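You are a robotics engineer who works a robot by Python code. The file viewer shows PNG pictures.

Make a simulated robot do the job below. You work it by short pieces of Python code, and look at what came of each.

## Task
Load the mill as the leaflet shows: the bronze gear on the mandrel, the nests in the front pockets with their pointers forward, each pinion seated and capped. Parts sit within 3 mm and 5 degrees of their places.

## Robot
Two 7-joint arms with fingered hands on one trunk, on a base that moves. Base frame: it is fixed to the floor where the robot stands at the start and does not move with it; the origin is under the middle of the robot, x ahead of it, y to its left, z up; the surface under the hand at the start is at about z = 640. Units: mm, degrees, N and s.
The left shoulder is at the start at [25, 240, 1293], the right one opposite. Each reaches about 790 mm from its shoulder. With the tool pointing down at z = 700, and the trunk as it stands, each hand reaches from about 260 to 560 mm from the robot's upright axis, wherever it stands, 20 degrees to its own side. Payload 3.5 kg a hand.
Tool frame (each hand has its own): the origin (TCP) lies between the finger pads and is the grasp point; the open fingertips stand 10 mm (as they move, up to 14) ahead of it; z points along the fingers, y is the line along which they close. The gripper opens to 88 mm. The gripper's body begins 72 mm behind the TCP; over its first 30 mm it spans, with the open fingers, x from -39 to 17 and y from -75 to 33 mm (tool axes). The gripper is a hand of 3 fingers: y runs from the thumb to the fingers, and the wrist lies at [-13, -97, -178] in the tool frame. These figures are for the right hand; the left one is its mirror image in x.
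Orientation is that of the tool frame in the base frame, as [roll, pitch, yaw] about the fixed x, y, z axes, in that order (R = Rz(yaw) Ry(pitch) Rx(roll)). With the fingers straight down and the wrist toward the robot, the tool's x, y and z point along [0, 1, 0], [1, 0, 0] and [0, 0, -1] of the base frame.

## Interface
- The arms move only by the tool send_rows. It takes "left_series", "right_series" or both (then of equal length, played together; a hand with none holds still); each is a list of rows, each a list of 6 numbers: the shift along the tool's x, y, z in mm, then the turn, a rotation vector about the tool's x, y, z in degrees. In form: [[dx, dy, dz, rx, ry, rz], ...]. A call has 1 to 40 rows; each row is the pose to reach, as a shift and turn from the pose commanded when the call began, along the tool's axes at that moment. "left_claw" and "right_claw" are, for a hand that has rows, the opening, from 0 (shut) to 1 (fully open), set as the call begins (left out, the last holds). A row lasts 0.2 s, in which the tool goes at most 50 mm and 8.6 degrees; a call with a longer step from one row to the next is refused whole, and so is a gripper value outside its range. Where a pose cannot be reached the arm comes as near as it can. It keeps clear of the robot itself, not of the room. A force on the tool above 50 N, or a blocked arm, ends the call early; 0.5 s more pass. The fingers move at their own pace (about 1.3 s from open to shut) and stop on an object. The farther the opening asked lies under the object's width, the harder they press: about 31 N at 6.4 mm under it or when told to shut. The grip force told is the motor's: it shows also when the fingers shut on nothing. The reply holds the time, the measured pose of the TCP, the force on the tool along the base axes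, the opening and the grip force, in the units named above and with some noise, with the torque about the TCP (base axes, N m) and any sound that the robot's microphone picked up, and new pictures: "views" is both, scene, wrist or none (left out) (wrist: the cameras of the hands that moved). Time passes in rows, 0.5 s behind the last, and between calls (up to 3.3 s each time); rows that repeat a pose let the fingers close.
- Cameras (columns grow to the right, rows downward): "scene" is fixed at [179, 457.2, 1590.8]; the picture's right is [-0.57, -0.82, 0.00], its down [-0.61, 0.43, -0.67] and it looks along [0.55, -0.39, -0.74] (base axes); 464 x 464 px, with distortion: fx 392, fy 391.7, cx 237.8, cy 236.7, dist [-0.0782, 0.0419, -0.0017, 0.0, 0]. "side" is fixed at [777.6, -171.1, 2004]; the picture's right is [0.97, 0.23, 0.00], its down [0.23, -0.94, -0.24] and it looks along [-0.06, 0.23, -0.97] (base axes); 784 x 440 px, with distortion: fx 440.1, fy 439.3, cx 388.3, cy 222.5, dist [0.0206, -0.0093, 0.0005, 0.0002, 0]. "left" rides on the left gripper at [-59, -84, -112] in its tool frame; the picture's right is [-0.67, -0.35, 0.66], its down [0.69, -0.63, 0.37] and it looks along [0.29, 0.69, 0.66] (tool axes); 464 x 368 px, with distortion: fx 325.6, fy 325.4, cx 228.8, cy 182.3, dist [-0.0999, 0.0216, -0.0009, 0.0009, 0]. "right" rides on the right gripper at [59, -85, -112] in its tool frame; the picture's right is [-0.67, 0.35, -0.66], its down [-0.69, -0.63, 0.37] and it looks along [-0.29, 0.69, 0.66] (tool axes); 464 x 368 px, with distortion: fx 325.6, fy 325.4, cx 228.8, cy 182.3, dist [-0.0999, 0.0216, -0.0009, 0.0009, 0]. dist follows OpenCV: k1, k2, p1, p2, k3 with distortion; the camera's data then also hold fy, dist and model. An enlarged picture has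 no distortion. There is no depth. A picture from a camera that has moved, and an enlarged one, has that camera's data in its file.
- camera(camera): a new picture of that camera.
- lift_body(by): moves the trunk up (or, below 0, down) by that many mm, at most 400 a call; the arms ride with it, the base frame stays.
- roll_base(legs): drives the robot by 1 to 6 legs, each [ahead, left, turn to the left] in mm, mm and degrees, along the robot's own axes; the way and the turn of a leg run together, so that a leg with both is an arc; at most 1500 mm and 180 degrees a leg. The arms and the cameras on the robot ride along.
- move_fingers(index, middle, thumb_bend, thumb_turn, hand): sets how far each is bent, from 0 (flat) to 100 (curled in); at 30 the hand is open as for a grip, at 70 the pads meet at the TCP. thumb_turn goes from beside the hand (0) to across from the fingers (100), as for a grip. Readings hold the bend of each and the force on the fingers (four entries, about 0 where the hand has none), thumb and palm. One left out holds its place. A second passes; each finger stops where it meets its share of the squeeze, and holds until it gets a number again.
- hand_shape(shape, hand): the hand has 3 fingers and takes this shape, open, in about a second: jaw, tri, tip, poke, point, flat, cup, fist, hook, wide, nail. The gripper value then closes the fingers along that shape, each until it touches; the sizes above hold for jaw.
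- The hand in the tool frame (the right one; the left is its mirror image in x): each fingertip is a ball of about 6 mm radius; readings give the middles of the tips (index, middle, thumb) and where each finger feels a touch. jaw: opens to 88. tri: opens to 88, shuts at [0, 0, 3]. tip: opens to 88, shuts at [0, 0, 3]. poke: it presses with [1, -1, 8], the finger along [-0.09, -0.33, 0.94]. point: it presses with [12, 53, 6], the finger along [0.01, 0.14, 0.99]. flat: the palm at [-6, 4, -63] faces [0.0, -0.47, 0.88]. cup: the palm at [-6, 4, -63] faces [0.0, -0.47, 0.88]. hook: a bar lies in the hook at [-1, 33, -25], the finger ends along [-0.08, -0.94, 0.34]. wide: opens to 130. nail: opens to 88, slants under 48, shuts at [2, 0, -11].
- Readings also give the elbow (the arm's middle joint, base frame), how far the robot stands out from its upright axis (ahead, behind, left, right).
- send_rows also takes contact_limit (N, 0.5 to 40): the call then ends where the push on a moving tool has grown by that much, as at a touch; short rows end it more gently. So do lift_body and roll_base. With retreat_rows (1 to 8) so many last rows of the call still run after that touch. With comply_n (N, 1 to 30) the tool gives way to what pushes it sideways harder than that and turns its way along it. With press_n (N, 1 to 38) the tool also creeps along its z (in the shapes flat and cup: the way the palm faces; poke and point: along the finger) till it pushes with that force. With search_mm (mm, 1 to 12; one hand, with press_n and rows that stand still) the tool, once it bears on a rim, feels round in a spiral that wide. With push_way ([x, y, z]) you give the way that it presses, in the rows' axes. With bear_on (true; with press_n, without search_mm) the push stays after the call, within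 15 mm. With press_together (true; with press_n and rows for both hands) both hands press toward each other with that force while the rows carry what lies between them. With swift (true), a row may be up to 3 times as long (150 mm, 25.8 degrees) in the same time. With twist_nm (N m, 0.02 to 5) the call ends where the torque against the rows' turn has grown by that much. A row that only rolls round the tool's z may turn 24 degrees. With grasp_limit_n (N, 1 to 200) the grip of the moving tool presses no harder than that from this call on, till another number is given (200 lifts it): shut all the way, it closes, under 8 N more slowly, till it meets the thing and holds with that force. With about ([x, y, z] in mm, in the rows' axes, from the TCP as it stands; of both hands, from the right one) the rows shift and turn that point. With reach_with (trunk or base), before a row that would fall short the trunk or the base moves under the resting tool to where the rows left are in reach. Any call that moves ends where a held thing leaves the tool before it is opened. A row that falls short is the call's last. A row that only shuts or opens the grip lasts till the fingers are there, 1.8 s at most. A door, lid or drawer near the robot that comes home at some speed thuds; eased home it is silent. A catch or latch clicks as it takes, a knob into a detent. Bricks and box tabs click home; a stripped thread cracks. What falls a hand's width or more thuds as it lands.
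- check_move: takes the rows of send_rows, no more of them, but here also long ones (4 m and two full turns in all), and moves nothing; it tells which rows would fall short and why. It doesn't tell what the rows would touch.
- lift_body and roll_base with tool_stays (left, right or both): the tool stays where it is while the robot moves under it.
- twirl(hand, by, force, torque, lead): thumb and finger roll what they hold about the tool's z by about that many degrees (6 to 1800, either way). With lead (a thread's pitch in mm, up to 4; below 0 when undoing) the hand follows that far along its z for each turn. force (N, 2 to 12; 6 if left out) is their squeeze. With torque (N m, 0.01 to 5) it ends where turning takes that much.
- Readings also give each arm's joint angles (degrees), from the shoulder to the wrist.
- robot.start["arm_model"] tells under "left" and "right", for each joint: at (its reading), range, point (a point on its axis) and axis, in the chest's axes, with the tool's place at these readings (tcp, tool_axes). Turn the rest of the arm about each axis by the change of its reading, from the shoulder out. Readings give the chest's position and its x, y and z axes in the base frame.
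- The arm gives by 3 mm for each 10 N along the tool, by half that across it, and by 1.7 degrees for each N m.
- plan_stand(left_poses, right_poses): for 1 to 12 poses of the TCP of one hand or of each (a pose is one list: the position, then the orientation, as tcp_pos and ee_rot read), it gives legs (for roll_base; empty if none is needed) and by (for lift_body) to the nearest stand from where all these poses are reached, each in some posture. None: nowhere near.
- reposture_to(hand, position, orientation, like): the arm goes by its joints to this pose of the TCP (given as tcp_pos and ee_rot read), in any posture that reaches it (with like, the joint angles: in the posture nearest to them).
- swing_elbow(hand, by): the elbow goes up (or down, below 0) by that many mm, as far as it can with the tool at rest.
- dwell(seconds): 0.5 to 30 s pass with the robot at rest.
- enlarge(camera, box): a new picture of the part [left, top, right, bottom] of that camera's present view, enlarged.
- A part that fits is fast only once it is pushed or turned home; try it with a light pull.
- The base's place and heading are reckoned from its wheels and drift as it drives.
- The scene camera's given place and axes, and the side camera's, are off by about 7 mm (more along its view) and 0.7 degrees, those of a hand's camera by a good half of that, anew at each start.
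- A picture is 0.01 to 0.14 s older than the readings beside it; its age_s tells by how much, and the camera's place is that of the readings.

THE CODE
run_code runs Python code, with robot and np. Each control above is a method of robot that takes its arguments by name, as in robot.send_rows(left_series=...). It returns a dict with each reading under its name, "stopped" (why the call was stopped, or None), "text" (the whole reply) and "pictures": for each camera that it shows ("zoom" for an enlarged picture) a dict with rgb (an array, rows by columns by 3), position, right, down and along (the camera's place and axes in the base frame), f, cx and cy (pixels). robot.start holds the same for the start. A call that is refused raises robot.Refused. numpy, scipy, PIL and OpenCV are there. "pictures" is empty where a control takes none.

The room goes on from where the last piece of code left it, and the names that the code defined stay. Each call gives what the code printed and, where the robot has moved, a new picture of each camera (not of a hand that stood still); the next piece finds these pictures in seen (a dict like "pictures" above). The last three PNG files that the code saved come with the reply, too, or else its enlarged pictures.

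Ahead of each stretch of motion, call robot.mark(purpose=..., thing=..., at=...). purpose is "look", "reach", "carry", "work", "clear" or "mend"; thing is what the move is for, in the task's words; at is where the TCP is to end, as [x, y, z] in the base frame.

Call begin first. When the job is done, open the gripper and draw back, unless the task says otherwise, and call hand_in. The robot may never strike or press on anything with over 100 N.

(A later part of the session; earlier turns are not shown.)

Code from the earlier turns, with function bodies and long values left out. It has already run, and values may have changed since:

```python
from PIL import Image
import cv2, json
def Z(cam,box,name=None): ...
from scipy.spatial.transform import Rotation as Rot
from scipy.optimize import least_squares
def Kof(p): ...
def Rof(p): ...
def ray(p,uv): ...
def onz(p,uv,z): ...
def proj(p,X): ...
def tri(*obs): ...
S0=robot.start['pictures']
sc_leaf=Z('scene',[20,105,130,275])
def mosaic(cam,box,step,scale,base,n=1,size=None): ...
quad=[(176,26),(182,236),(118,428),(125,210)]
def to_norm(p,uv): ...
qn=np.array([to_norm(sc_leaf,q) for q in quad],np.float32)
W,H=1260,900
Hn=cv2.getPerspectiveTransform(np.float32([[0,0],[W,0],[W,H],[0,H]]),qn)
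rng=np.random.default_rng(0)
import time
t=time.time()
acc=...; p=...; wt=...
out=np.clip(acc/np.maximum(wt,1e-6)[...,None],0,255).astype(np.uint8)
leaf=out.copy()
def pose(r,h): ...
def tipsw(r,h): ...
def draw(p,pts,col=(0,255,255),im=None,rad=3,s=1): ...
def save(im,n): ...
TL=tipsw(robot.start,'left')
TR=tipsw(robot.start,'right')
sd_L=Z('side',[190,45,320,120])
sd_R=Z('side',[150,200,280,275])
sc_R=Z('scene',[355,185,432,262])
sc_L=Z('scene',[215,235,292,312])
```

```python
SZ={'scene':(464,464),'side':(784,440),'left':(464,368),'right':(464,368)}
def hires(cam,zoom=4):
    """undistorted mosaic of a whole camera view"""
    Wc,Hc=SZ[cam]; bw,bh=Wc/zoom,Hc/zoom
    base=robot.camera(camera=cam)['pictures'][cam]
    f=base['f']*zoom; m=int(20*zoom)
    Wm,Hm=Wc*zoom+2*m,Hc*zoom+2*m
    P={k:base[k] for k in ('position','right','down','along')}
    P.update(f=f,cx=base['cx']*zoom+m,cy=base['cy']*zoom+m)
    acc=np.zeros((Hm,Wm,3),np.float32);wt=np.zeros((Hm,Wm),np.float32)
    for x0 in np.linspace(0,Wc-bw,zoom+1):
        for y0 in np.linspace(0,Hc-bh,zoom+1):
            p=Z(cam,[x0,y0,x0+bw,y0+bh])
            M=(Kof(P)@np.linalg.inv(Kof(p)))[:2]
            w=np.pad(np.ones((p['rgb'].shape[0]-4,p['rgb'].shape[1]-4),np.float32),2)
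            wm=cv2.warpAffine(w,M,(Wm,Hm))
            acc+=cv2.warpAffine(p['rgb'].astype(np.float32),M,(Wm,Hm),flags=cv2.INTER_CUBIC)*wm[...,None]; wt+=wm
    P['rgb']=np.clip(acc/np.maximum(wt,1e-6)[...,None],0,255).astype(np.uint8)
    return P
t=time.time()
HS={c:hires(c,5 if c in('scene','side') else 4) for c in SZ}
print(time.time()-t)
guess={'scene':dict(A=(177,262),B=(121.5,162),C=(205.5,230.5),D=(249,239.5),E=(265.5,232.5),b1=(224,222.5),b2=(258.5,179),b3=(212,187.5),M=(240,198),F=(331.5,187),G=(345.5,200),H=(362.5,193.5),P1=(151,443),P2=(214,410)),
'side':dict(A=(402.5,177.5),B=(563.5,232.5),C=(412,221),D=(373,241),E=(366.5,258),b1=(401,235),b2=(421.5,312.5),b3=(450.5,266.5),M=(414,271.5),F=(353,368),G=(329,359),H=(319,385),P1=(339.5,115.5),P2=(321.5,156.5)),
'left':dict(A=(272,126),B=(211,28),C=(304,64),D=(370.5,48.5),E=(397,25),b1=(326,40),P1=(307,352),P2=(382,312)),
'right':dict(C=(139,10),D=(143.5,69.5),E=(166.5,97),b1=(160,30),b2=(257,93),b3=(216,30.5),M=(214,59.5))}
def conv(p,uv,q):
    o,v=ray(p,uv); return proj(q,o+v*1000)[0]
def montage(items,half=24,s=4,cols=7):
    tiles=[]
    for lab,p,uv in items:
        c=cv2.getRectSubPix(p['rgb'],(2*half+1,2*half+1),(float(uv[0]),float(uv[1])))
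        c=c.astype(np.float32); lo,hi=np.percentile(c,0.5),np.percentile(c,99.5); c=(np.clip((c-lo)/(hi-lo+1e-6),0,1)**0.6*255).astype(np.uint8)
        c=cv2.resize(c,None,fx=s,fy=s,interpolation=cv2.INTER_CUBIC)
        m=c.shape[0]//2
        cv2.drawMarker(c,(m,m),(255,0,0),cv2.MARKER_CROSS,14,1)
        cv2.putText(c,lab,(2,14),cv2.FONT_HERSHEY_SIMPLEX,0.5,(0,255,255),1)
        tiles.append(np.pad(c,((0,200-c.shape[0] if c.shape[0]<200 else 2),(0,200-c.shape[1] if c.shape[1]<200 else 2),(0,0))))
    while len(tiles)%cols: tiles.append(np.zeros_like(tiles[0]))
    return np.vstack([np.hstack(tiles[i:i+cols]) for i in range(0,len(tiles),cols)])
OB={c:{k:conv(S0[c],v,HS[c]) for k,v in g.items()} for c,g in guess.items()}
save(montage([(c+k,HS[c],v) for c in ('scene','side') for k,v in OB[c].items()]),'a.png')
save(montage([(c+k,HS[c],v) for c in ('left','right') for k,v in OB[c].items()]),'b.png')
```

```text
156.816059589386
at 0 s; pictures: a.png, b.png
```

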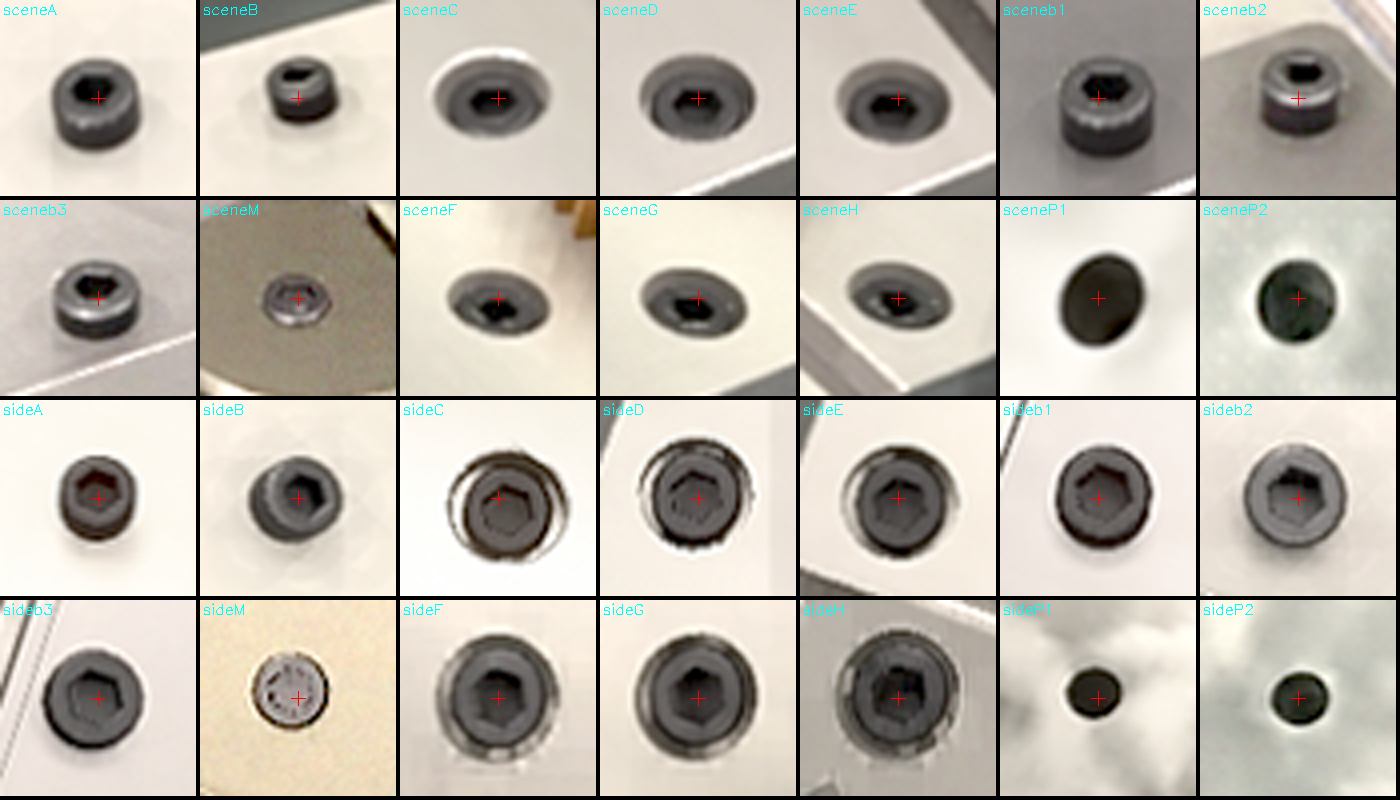

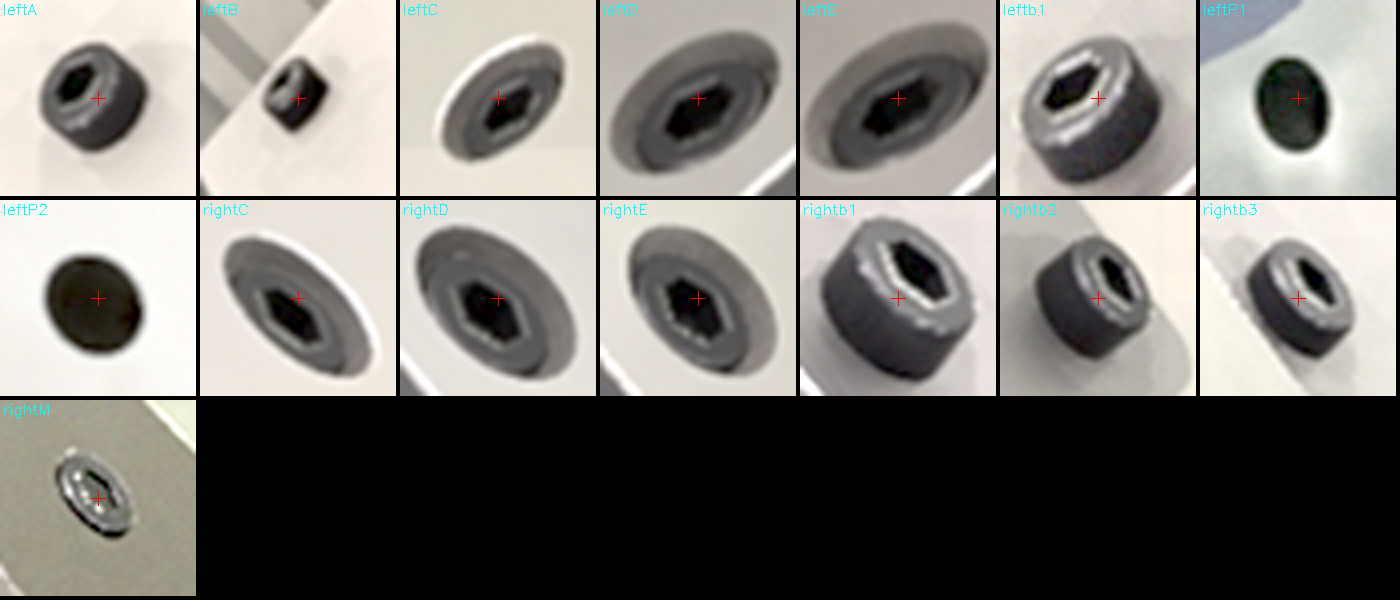

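```python
def unmont(items,clicks,half=24,s=4,cols=7):
    res=[]
    for i,((lab,p,uv),c) in enumerate(zip(items,clicks)):
        ox,oy=(i%cols)*200,(i//cols)*200
        m=(2*half+1)*s/2-0.5
        res.append(np.array(uv)+(np.array(c)-[ox+m,oy+m])/s)
    return res
it=[((c,k),HS[c],v) for c in ('scene','side') for k,v in OB[c].items()]
cl=[(94,91),(298,75),(493,97),(697,97),(895,101),(1105,88),(1303,73),(96,289),(297,299),(498,302),(694,302),(900,295),(1102,300),(1296,301),
(97,491),(305,495),(508,506),(696,494),(900,501),(1104,493),(1295,492),(96,696),(291,690),(497,696),(696,696),(897,693),(1094,693),(1300,698)]
OB2={c:{} for c in OB}
for (lab,_,_),u in zip(it,unmont(it,cl)): OB2[lab[0]][lab[1]]=u
it=[((c,k),HS[c],v) for c in ('left','right') for k,v in OB[c].items()]
cl=[(76,84),(281,80),(501,98),(694,102),(896,96),(1070,86),(1292,105),(95,304),(299,305),(496,303),(702,301),(917,270),(1117,281),(1316,278),(95,493)]
for (lab,_,_),u in zip(it,unmont(it,cl)): OB2[lab[0]][lab[1]]=u
def crop(p,c,hw,hh=None,s=1):
    hh=hh or hw
    x0,y0=int(round(c[0]-hw)),int(round(c[1]-hh))
    q={k:v for k,v in p.items() if k!='rgb'}
    M=np.array([[s,0,-x0*s+(s-1)/2],[0,s,-y0*s+(s-1)/2]],float)
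    q['rgb']=cv2.warpAffine(p['rgb'],M,(int(2*hw*s),int(2*hh*s)),flags=cv2.INTER_CUBIC)
    q['f']=p['f']*s; q['cx']=p['cx']*s+M[0,2]; q['cy']=p['cy']*s+M[1,2]
    if 'fy' in q: q['fy']=p['fy']*s
    return q
T_sc=crop(HS['scene'],conv(S0['scene'],(131,352),HS['scene']),330,330,2)
T_sd=crop(HS['side'],conv(S0['side'],(408,140),HS['side']),270,170,2.5)
T_l=crop(HS['left'],conv(S0['left'],(280,235),HS['left']),250,280,2)
save(T_sc['rgb'],'a.png');save(T_sd['rgb'],'b.png');save(T_l['rgb'],'c.png')
```

```text
at 0 s; pictures: a.png, b.png, c.png
```

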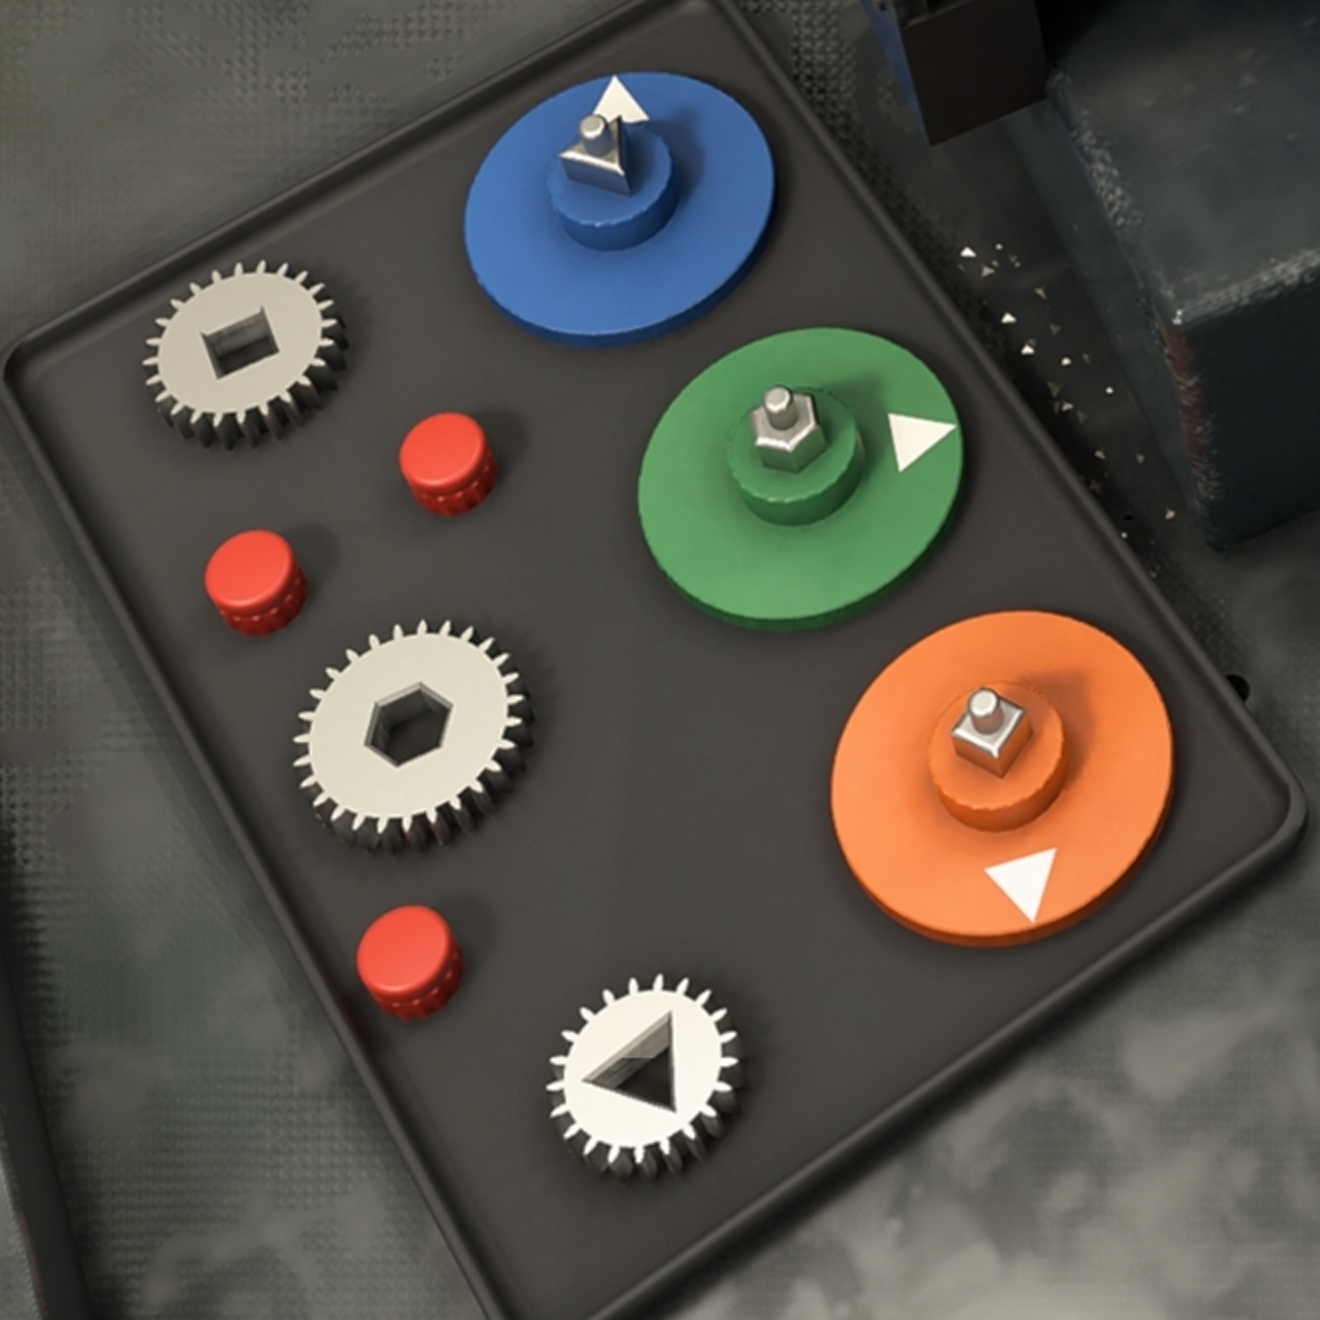

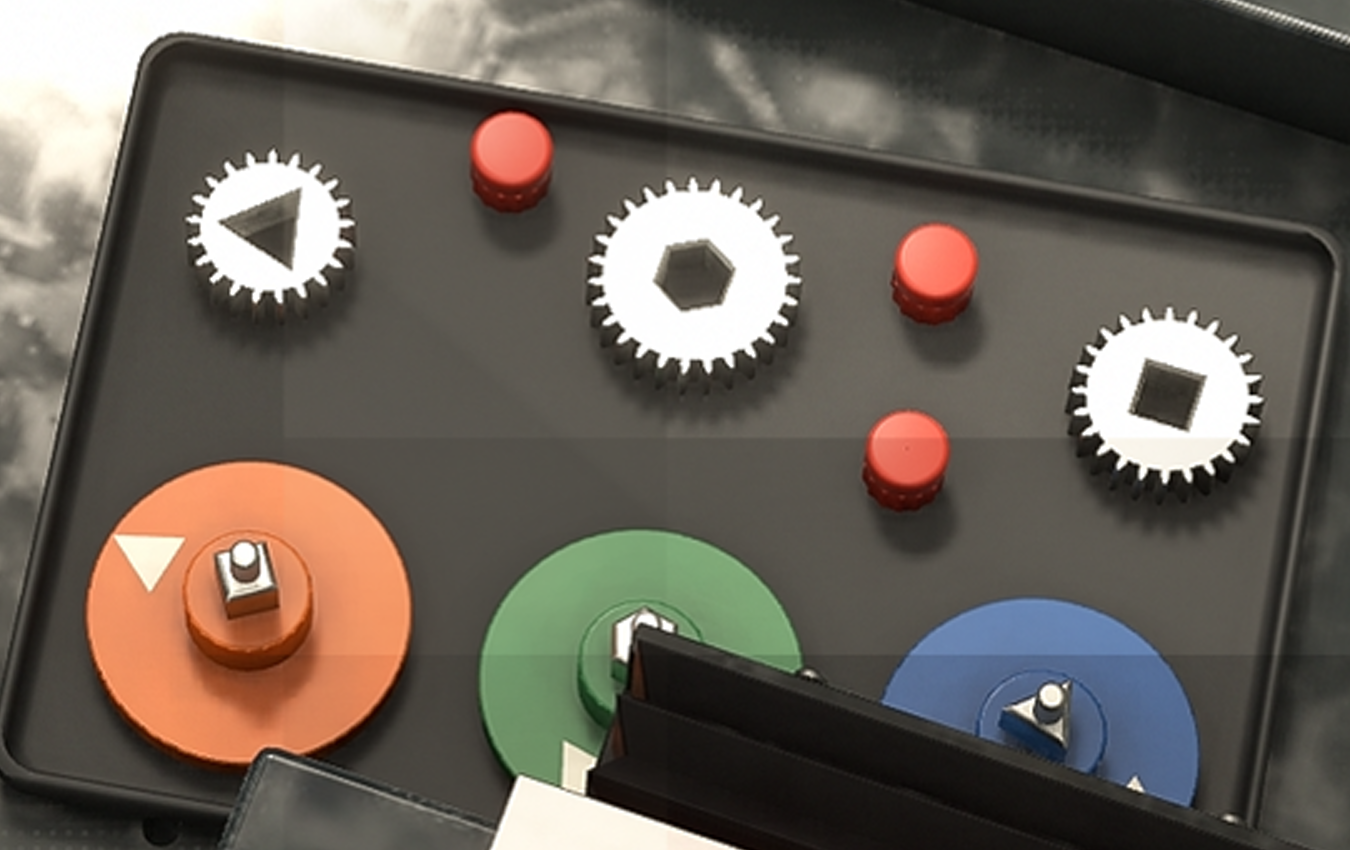

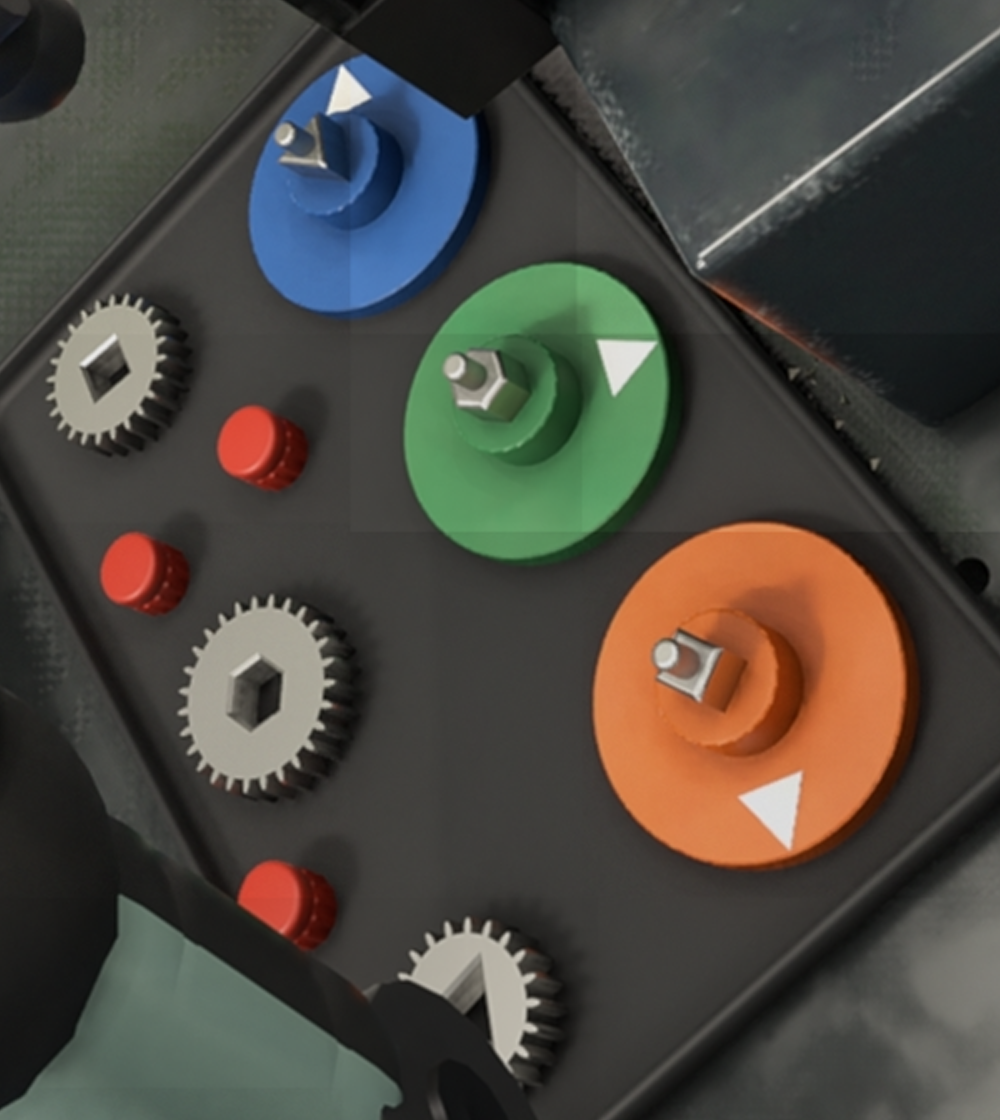

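```python
tsc=dict(ot=(1034,922),o1=(985,869),o2=(1057,848),gt=(957,427),g1=(888,414),g2=(900,472),bt=(615,76),bb2=(650,120),op=(986,703),gp=(778,399),bp=(594,127),c1=(408,949),c2=(252,570),c3=(445,451),
 s1=(202,333),s2=(264,307),s3=(280,351),s4=(219,378),t1=(580,1080),t2=(673,1010),t3=(677,1112),h1=(420,682),h2=(452,705),h3=(441,746),h4=(397,767),h5=(364,742),h6=(376,702))
tsd=dict(ot=(113,535),o1=(185,537),o2=(150,592),g2=(563,740),bb1=(1135,775),op=(244,554),bp=(1050,695),c1=(512,150),c2=(937,261),c3=(909,447),s1=(1207,371),s2=(1191,433),s3=(1129,415),s4=(1146,356),t1=(304,186),t2=(293,271),t3=(216,222),h1=(724,303),h2=(683,311),h3=(653,283),h4=(666,245),h5=(706,237),h6=(737,268))
tl=dict(ot=(791,850),o1=(738,797),o2=(802,771),gt=(657,343),g1=(596,338),g2=(613,396),bt=(342,66),bb2=(372,97),bb1=(326,113),op=(667,655),gp=(457,367),bp=(286,134),c2=(129,569),c3=(247,441),s1=(80,364),s2=(114,335),s3=(129,372),s4=(94,402),t2=(482,952),h1=(259,654),h2=(282,673),h3=(279,712),h4=(251,731),h5=(226,710),h6=(230,671))
for c,T,d in (('scene',T_sc,tsc),('side',T_sd,tsd),('left',T_l,tl)):
    for k,u in d.items(): OB2[c][k]=conv(T,u,HS[c])
known=[('scene',conv(sc_L,(172,272),HS['scene']),TL[0],4),('scene',conv(sc_L,(124,297),HS['scene']),TL[1],4),('scene',conv(sc_R,(538-464,221),HS['scene']),TR[0],4),('scene',conv(sc_R,(797-464,404),HS['scene']),TR[2],4),
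('side',conv(sd_L,(307,284),HS['side']),TL[2],5),('side',conv(sd_L,(556,351),HS['side']),TL[0],5),('side',conv(sd_L,(570,322),HS['side']),TL[1],5),('side',conv(sd_R,(603,703-443),HS['side']),TR[0],5),('side',conv(sd_R,(595,740-443),HS['side']),TR[1],5),
('left',conv(S0['left'],(217.5,171),HS['left']),TL[0],8),('left',conv(S0['left'],(201.3,186),HS['left']),TL[1],8),('right',conv(S0['right'],((1407-928)/2,167.5),HS['right']),TR[0],8),('right',conv(S0['right'],((1438-928)/2,186),HS['right']),TR[1],8)]
def adj(p,d):
    """d: shift (cam axes, mm), rotvec (cam axes, deg)"""
    q=dict(p);R=Rof(p)
    q['position']=np.array(p['position'])+R.T@d[:3]
    R2=(R.T@Rot.from_rotvec(np.radians(d[3:6])).as_matrix()).T
    q['right'],q['down'],q['along']=R2
    return q
cams=['scene','side','left','right']
names=sorted({k for c in cams for k in OB2[c]})
X0=np.array([tri(*[(HS[c],OB2[c][k]) for c in cams if k in OB2[c]])[0] for k in names])
groups=[['C','D','E','F','G','H'],['A','B'],['b1','b2'],['P1','P2'],['ot','o1','o2','gt','g1','g2','bt','bb1','bb2'],['op','gp','bp'],['c1','c2','c3'],['s1','s2','s3','s4','t1','t2','t3','h1','h2','h3','h4','h5','h6']]
sig={'scene':[7,7,12,.7,.7,.7],'side':[7,7,12,.7,.7,.7],'left':[3,3,5,.4,.4,.4],'right':[3,3,5,.4,.4,.4]}
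def res(x):
    D={c:x[6*i:6*i+6] for i,c in enumerate(cams)};X=dict(zip(names,x[24:].reshape(-1,3)))
    r=[];C={c:adj(HS[c],D[c]) for c in cams}
    for c in cams:
        ks=list(OB2[c]); r.append(((proj(C[c],[X[k] for k in ks])-np.array([OB2[c][k] for k in ks]))/0.6).ravel()); r.append(D[c]/sig[c])
    for c,u,P,s in known: r.append((proj(C[c],P)[0]-u)/s)
    for g in groups:
        zz=np.array([X[k][2] for k in g]); r.append((zz-zz.mean())/0.3)
    return np.concatenate(r)
sol=least_squares(res,np.r_[np.zeros(24),X0.ravel()],loss='soft_l1',f_scale=2)
print(sol.cost,np.sqrt(np.mean(sol.fun**2)))
DC={c:sol.x[6*i:6*i+6] for i,c in enumerate(cams)};XW=dict(zip(names,sol.x[24:].reshape(-1,3)))
cov=np.linalg.inv(sol.jac.T@sol.jac);sd=np.sqrt(np.diag(cov))
for i,c in enumerate(cams): print(c,DC[c],sd[6*i:6*i+6])
for i,k in enumerate(names): print(k,XW[k],sd[24+3*i:27+3*i],[np.round(np.linalg.norm(proj(adj(HS[c],DC[c]),XW[k])[0]-OB2[c][k]),1) for c in cams if k in OB2[c]])
for c,u,P,s in known: print(c,proj(adj(HS[c],DC[c]),P)[0]-u)
```

```text
55.69223027434732 0.6187552646764025
scene [  6.89   3.44 -27.52  -0.13   0.32  -0.73] [1.49 1.25 2.26 0.08 0.12 0.12]
side [ 4.89 -0.22  2.38  0.16  0.02 -0.09] [2.33 1.92 3.25 0.09 0.1  0.15]
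left [ -0.79  -0.68 -10.96  -0.13  -0.21   0.03] [0.75 0.72 0.97 0.12 0.09 0.11]
right [ 2.47  0.87  4.25 -0.29  0.    0.17] [0.9  0.91 1.32 0.17 0.13 0.13]
A [724.47 239.85 856.86] [1.38 1.06 1.47] [np.float64(0.2), np.float64(0.2), np.float64(0.1)]
B [1176.48  189.25  856.68] [2.91 2.12 1.55] [np.float64(0.1), np.float64(0.2), np.float64(0.2)]
C [779.07 125.11 851.36] [1.57 1.08 1.44] [np.float64(0.4), np.float64(0.2), np.float64(0.4), np.float64(0.1)]
D [688.33  48.46 851.27] [1.32 0.89 1.4 ] [np.float64(0.3), np.float64(0.1), np.float64(0.3), np.float64(0.0)]
E [683.53  -0.98 851.38] [1.35 0.93 1.4 ] [np.float64(0.4), np.float64(0.2), np.float64(0.3), np.float64(0.2)]
F [ 718.66 -275.72  851.38] [1.85 1.65 1.45] [np.float64(0.2), np.float64(0.2)]
G [ 654.92 -269.1   851.38] [1.68 1.58 1.45] [np.float64(0.2), np.float64(0.2)]
H [ 647.38 -333.33  851.41] [1.79 1.78 1.45] [np.float64(0.2), np.float64(0.1)]
M [811.19  -8.39 873.65] [1.74 1.19 1.4 ] [np.float64(0.4), np.float64(0.2), np.float64(0.2)]
P1 [455.38 482.69 641.5 ] [1.29 1.5  2.43] [np.float64(0.2), np.float64(0.5), np.float64(0.2)]
P2 [437.62 324.15 641.54] [1.02 1.01 2.42] [np.float64(0.2), np.float64(0.2), np.float64(0.2)]
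b1 [758.69  77.86 873.  ] [1.51 1.02 1.37] [np.float64(0.2), np.float64(0.7), np.float64(0.3), np.float64(0.2)]
b2 [ 852.94 -104.97  873.08] [1.98 1.42 1.4 ] [np.float64(0.2), np.float64(0.4), np.float64(0.3)]
b3 [901.12  27.03 866.92] [2.02 1.38 1.51] [np.float64(0.6), np.float64(0.3), np.float64(0.3)]
bb1 [840.91 374.53 655.32] [1.96 1.76 2.25] [np.float64(1.5), np.float64(1.7)]
bb2 [833.21 359.03 655.03] [1.99 1.65 2.25] [np.float64(0.4), np.float64(0.4)]
bp [813.55 376.73 691.56] [1.84 1.62 2.08] [np.float64(0.2), np.float64(0.2), np.float64(0.3)]
bt [852.14 361.3  655.03] [2.05 1.69 2.25] [np.float64(0.5), np.float64(0.6)]
c1 [642.3  506.86 661.98] [1.57 1.73 2.27] [np.float64(0.3), np.float64(0.3)]
c2 [759.14 502.22 661.98] [1.84 1.88 2.26] [np.float64(0.5), np.float64(0.4), np.float64(0.6)]
c3 [763.38 448.01 662.03] [1.79 1.73 2.26] [np.float64(0.8), np.float64(0.7), np.float64(0.2)]
g1 [711.19 345.05 655.02] [1.59 1.38 2.25] [np.float64(0.7), np.float64(0.7)]
g2 [693.67 350.22 655.04] [1.51 1.36 2.23] [np.float64(0.4), np.float64(0.4), np.float64(0.4)]
gp [709.4  371.29 691.46] [1.57 1.42 2.1 ] [np.float64(0.5), np.float64(0.7)]
gt [696.93 331.81 655.09] [1.53 1.32 2.25] [np.float64(0.1), np.float64(0.1)]
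h1 [706.86 478.17 659.27] [1.67 1.73 2.26] [np.float64(0.3), np.float64(0.5), np.float64(0.7)]
h2 [696.64 473.92 659.24] [1.64 1.7  2.26] [np.float64(0.2), np.float64(0.7), np.float64(0.8)]
h3 [687.53 480.29 659.33] [1.63 1.71 2.26] [np.float64(0.5), np.float64(1.0), np.float64(0.7)]
h4 [688.7  491.33 659.35] [1.65 1.74 2.26] [np.float64(0.5), np.float64(0.6), np.float64(0.3)]
h5 [699.33 495.67 659.53] [1.69 1.78 2.27] [np.float64(0.6), np.float64(1.7), np.float64(0.8)]
h6 [708.36 489.11 659.29] [1.69 1.77 2.26] [np.float64(0.6), np.float64(0.3), np.float64(1.0)]
o1 [583.95 381.91 655.07] [1.27 1.28 2.24] [np.float64(0.1), np.float64(0.0), np.float64(0.1)]
o2 [578.71 364.73 655.05] [1.24 1.22 2.24] [np.float64(0.1), np.float64(0.1), np.float64(0.1)]
op [604.9  365.74 691.56] [1.27 1.23 2.09] [np.float64(0.5), np.float64(0.5), np.float64(0.3)]
ot [565.32 378.07 655.  ] [1.23 1.25 2.24] [np.float64(0.3), np.float64(0.1), np.float64(0.3)]
s1 [835.51 488.28 659.37] [2.03 1.98 2.26] [np.float64(0.4), np.float64(1.5), np.float64(0.7)]
s2 [834.26 471.62 659.16] [2.03 1.93 2.26] [np.float64(0.9), np.float64(1.3), np.float64(1.1)]
s3 [818.06 472.83 659.37] [1.97 1.9  2.26] [np.float64(0.1), np.float64(0.9), np.float64(1.0)]
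s4 [819.26 489.34 659.52] [1.99 1.95 2.26] [np.float64(0.3), np.float64(0.7), np.float64(0.4)]
t1 [590.66 485.3  659.28] [1.44 1.6  2.27] [np.float64(0.2), np.float64(0.3)]
t2 [593.54 460.25 659.27] [1.4  1.52 2.26] [np.float64(0.1), np.float64(0.5), np.float64(0.3)]
t3 [570.6  469.51 659.35] [1.38 1.53 2.27] [np.float64(0.2), np.float64(0.2)]
scene [-3.05 -1.5 ]
scene [-1.9  -1.26]
scene [ 2.81 -1.39]
scene [-6.11 -4.96]
side [-1.94 -2.17]
side [-3.8  -1.07]
side [-3.34 -1.28]
side [-2.95  2.13]
side [-2.02  2.91]
left [-0.04  3.2 ]
left [10.23  4.85]
right [0.49 5.12]
right [ 1.37 -3.41]
at 0 s; pictures: none, as the robot has not moved
```

```python
HC={c:adj(HS[c],DC[c]) for c in cams}
def ortho(p,c,z,half,ppm,ang=0,grid=10,gam=1):
    n=int(2*half*ppm); a=(np.arange(n)-(n-1)/2)/ppm
    U,V=np.meshgrid(a,-a); ca,sa=np.cos(np.radians(ang)),np.sin(np.radians(ang))
    X=np.stack([c[0]+U*ca-V*sa,c[1]+U*sa+V*ca,np.full_like(U,z)],-1).reshape(-1,3)
    uv=proj(p,X).reshape(n,n,2).astype(np.float32)
    im=cv2.remap(p['rgb'],uv[...,0],uv[...,1],cv2.INTER_CUBIC)
    if gam!=1: im=((im/255.)**gam*255).astype(np.uint8)
    if grid:
        for g in np.arange(-(half//grid)*grid,half+1e-6,grid):
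            for h in np.arange(-(half//grid)*grid,half+1e-6,grid):
                cv2.circle(im,(int(round((g*ppm+(n-1)/2)*16)),int(round((h*ppm+(n-1)/2)*16))),16 if (g or h) else 40,(0,255,255),-1,cv2.LINE_AA,4)
    return im
def circ(c,r,z,n=60,a0=0):
    a=np.radians(a0)+np.linspace(0,2*np.pi,n,endpoint=False); return np.stack([c[0]+r*np.cos(a),c[1]+r*np.sin(a),np.full(n,z)],1)
def fit_circle(obs,c0,r0,z0,fixz=False,fixr=False):
    """obs: list of (cam, pts)"""
    def f(x):
        z=z0 if fixz else x[3]; r=r0 if fixr else x[2]
        return np.concatenate([[np.hypot(*(onz(p,u,z)[:2]-x[:2]))-r for u in pts] for p,pts in obs]+[[1e-3*(x[3]-z0),1e-3*(x[2]-r0)]])
    s=least_squares(f,[c0[0],c0[1],r0,z0],loss='soft_l1',f_scale=0.3); return s.x,np.std(s.fun)
def edge_pts(p,c,r,z,w=2.5,n=48,arc=None,pol=0,minmag=4):
    im=cv2.GaussianBlur(p['rgb'].astype(np.float32),(0,0),0.8); pts=[]
    aa=np.linspace(0,360,n,endpoint=False) if arc is None else np.linspace(arc[0],arc[1],n)
    rr=np.arange(-w,w+1e-6,0.1)+r
    for a in np.radians(aa):
        X=np.stack([c[0]+rr*np.cos(a),c[1]+rr*np.sin(a),np.full(len(rr),z)],1); uv=proj(p,X).astype(np.float32)
        v=cv2.remap(im,uv[None,:,0],uv[None,:,1],cv2.INTER_CUBIC)[0]
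        g=np.gradient(cv2.GaussianBlur(v,(1,0),0,sigmaY=1.5),axis=0)*10
        m=np.linalg.norm(g,axis=1) if pol==0 else pol*g.mean(1)
        i=np.argmax(m)
        if 0<i<len(rr)-1 and m[i]>minmag: pts.append(uv[i])
    return np.array(pts)
save(np.vstack([np.hstack([ortho(HC[c],(815,-10),873.6,50,4.5,gam=.6) for c in ('side','scene','right')]),np.hstack([ortho(HC[c],(716,-335),863,50,4.5,gam=.6) for c in ('side','scene','right')])]),'a.png')
save(np.vstack([ortho(HC[c],(1030,20),862,160,4,grid=20,gam=.7)[200:760] for c in ('side','scene')]),'b.png')
save(np.hstack([crop(HC['scene'],proj(HC['scene'],[716,-335,860])[0],110,110,3)['rgb'],crop(HC['side'],proj(HC['side'],[716,-335,860])[0],110,110,3)['rgb']]),'c.png')
```

```text
at 0 s; pictures: a.png, b.png, c.png
```

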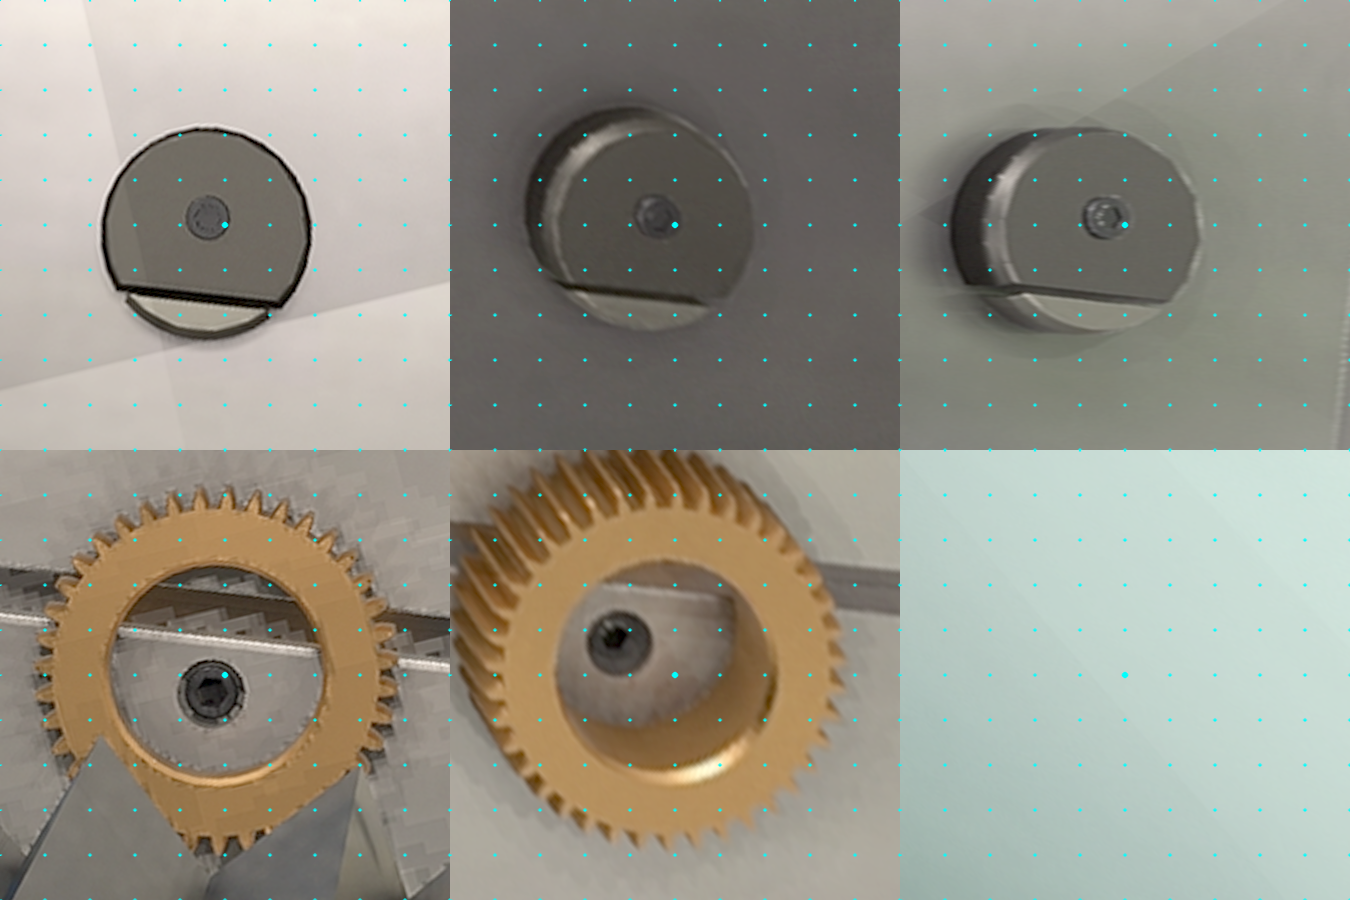

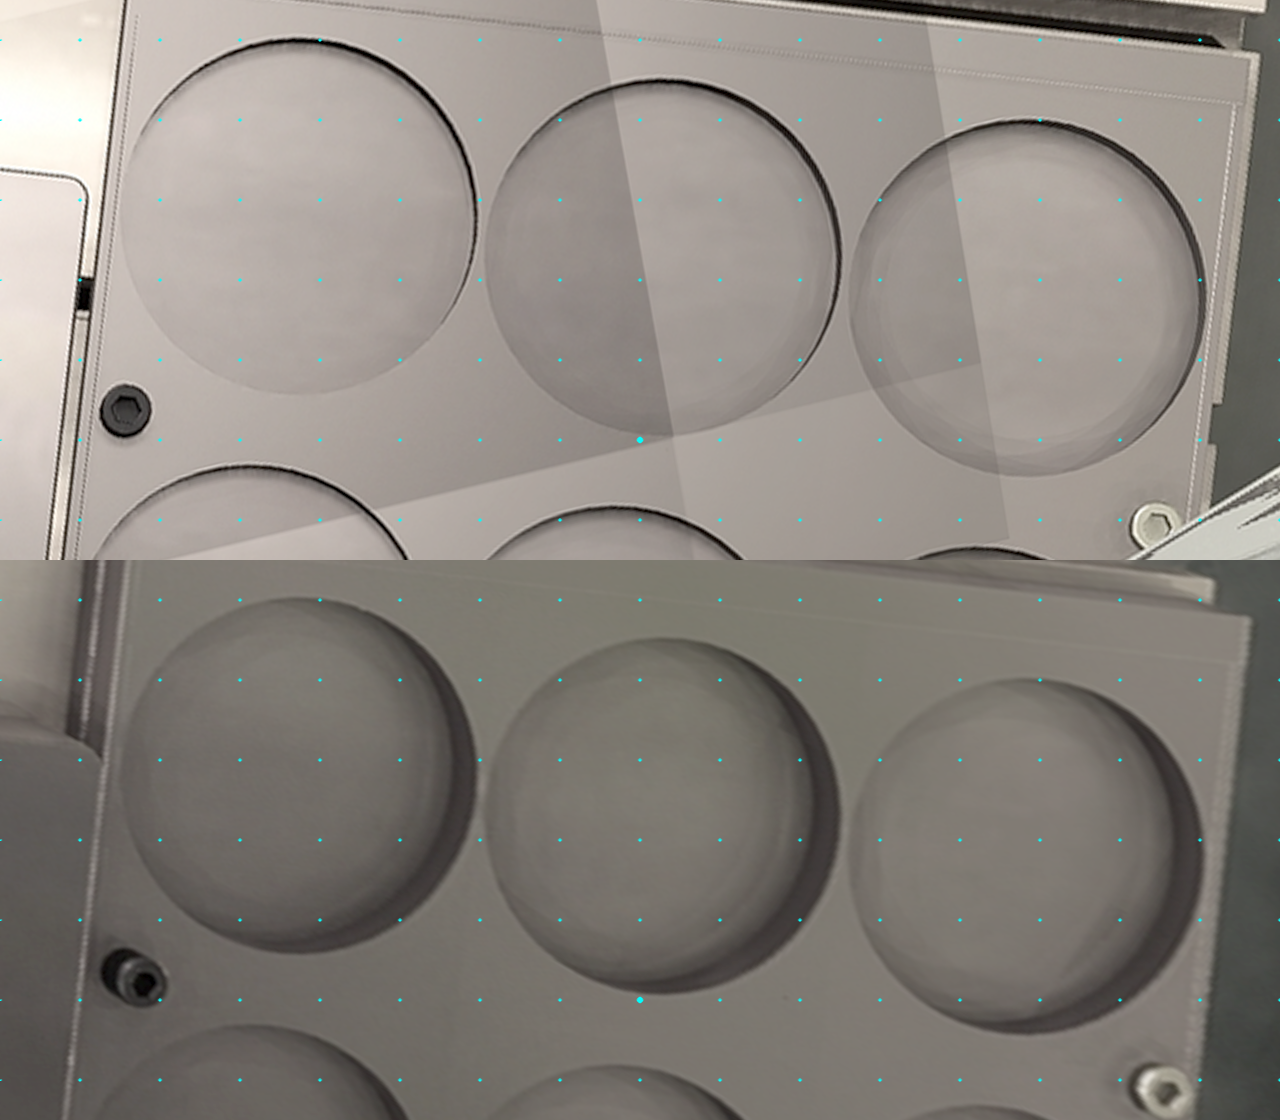

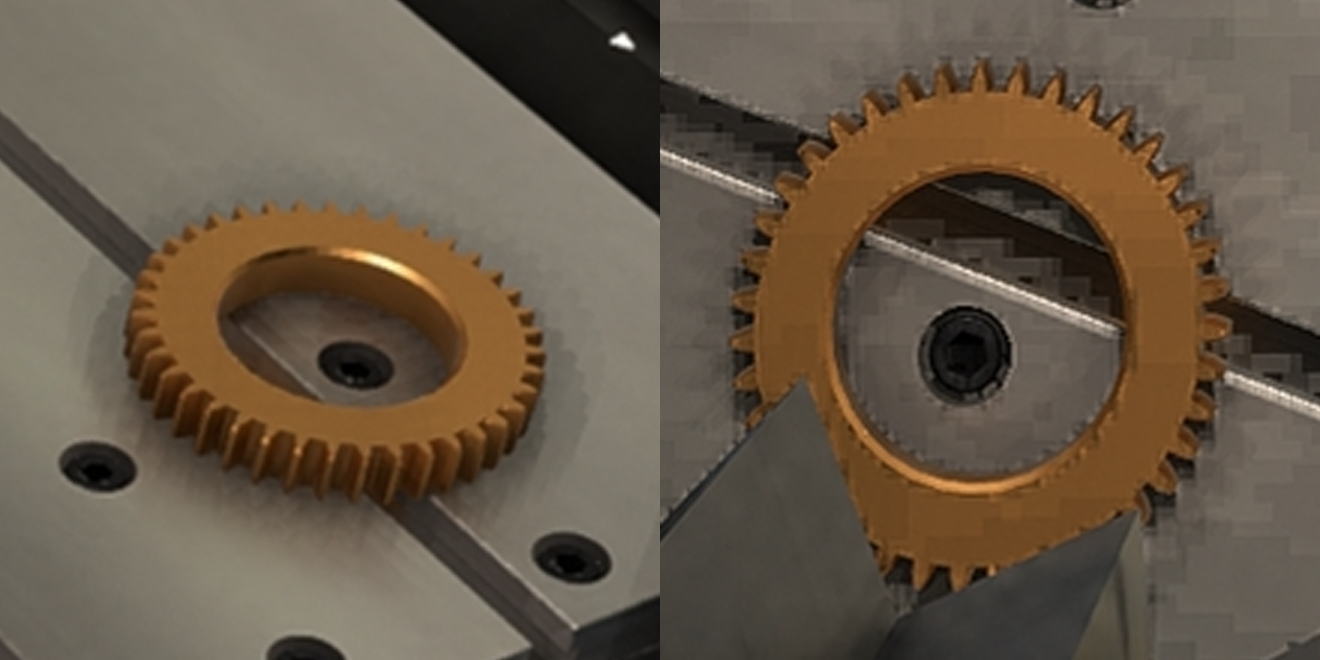

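```python
def fitc(cs,c,r,z,w=2.5,it=2,arcs=None,fixz=False,fixr=False,HH=None,n=48,pol=0):
    HH=HH or HC
    x=[c[0],c[1],r,z]
    for i in range(it):
        obs=[(HH[k],edge_pts(HH[k],x[:2],x[2],x[3],w=w if i==0 else min(w,1.0),arc=(arcs or {}).get(k),n=n,pol=pol)) for k in cs]
        x,s=fit_circle(obs,x[:2],x[2],x[3],fixz,fixr)
    return x,round(s,2),[len(o[1]) for o in obs]
for n,c in (('pk1',(944.7,76)),('pk2',(1035.7,65.9)),('pk3',(1126.5,55.8))):
    print(n,fitc(['side','scene'],c,44.5,862,w=1.2))
print('gear chamfer',fitc(['side','scene'],(714,-334.5),24.7,863,w=1.2))
print('mandrel',fitc(['side'],(811,-11.3),23.3,872,w=1,fixz=True,pol=1))
print('orange',fitc(['side','scene','left'],XW['op'],42,655,w=3,arcs={'side':(20,160),'scene':(-100,80),'left':(-80,100)}))
print('green',fitc(['side','scene','left'],XW['gp'],42,655,w=3,arcs={'side':(40,160),'scene':(-100,80),'left':(-80,100)}))
print('blue',fitc(['side','scene','left'],XW['bp'],42,655,w=3,arcs={'side':(20,120),'scene':(-100,80),'left':(10,100)}))
def side_ruler(p,c,rs,zs,s=4,half=110):
    q=crop(p,proj(p,[c[0],c[1],np.mean(zs)])[0],half,half,s); im=q['rgb'].copy()
    for r,z in zip(rs,zs): draw(q,circ(c,r,z,48),im=im,rad=1)
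    return im
save(np.hstack([side_ruler(HC[c],XW['op'],[42,42,17,17,4],[655,648,655,667,691.5],s=3) for c in ('scene','left')]),'a.png')
save(np.vstack([np.hstack([ortho(HC[c],XW[k],679.5,20,8) for k in ('op','gp','bp')]) for c in ('scene','left','side')]),'b.png')
save(np.vstack([np.hstack([side_ruler(HC[c],XW[k],[r,r],[z,644],s=4,half=70) for k,r,z in (('c2',11,662),)]+[side_ruler(HC[c],(XW['h1']+XW['h4'])/2,[28,28],[659.3,644],s=4,half=70)]) for c in ('scene','left')]),'c.png')
```

```text
pk1 (array([944.79,  75.96,  44.67, 861.88]), np.float64(0.18), [48, 48])
pk2 (array([1035.85,   65.75,   44.7 ,  861.83]), np.float64(0.18), [48, 48])
pk3 (array([1127.02,   55.59,   44.71,  861.53]), np.float64(0.19), [48, 48])
gear chamfer (array([ 714.33, -335.04,   24.65,  862.46]), np.float64(0.4), [48, 48])
mandrel (array([810.87, -11.79,  23.61, 872.  ]), np.float64(0.18), [48])
orange (array([605.31, 366.01,  42.33, 654.5 ]), np.float64(0.22), [48, 48, 48])
green (array([709.82, 371.45,  42.24, 654.34]), np.float64(0.23), [48, 48, 48])
blue (array([814.01, 376.83,  42.04, 654.8 ]), np.float64(0.29), [48, 48, 48])
at 0 s; pictures: a.png, b.png, c.png
```

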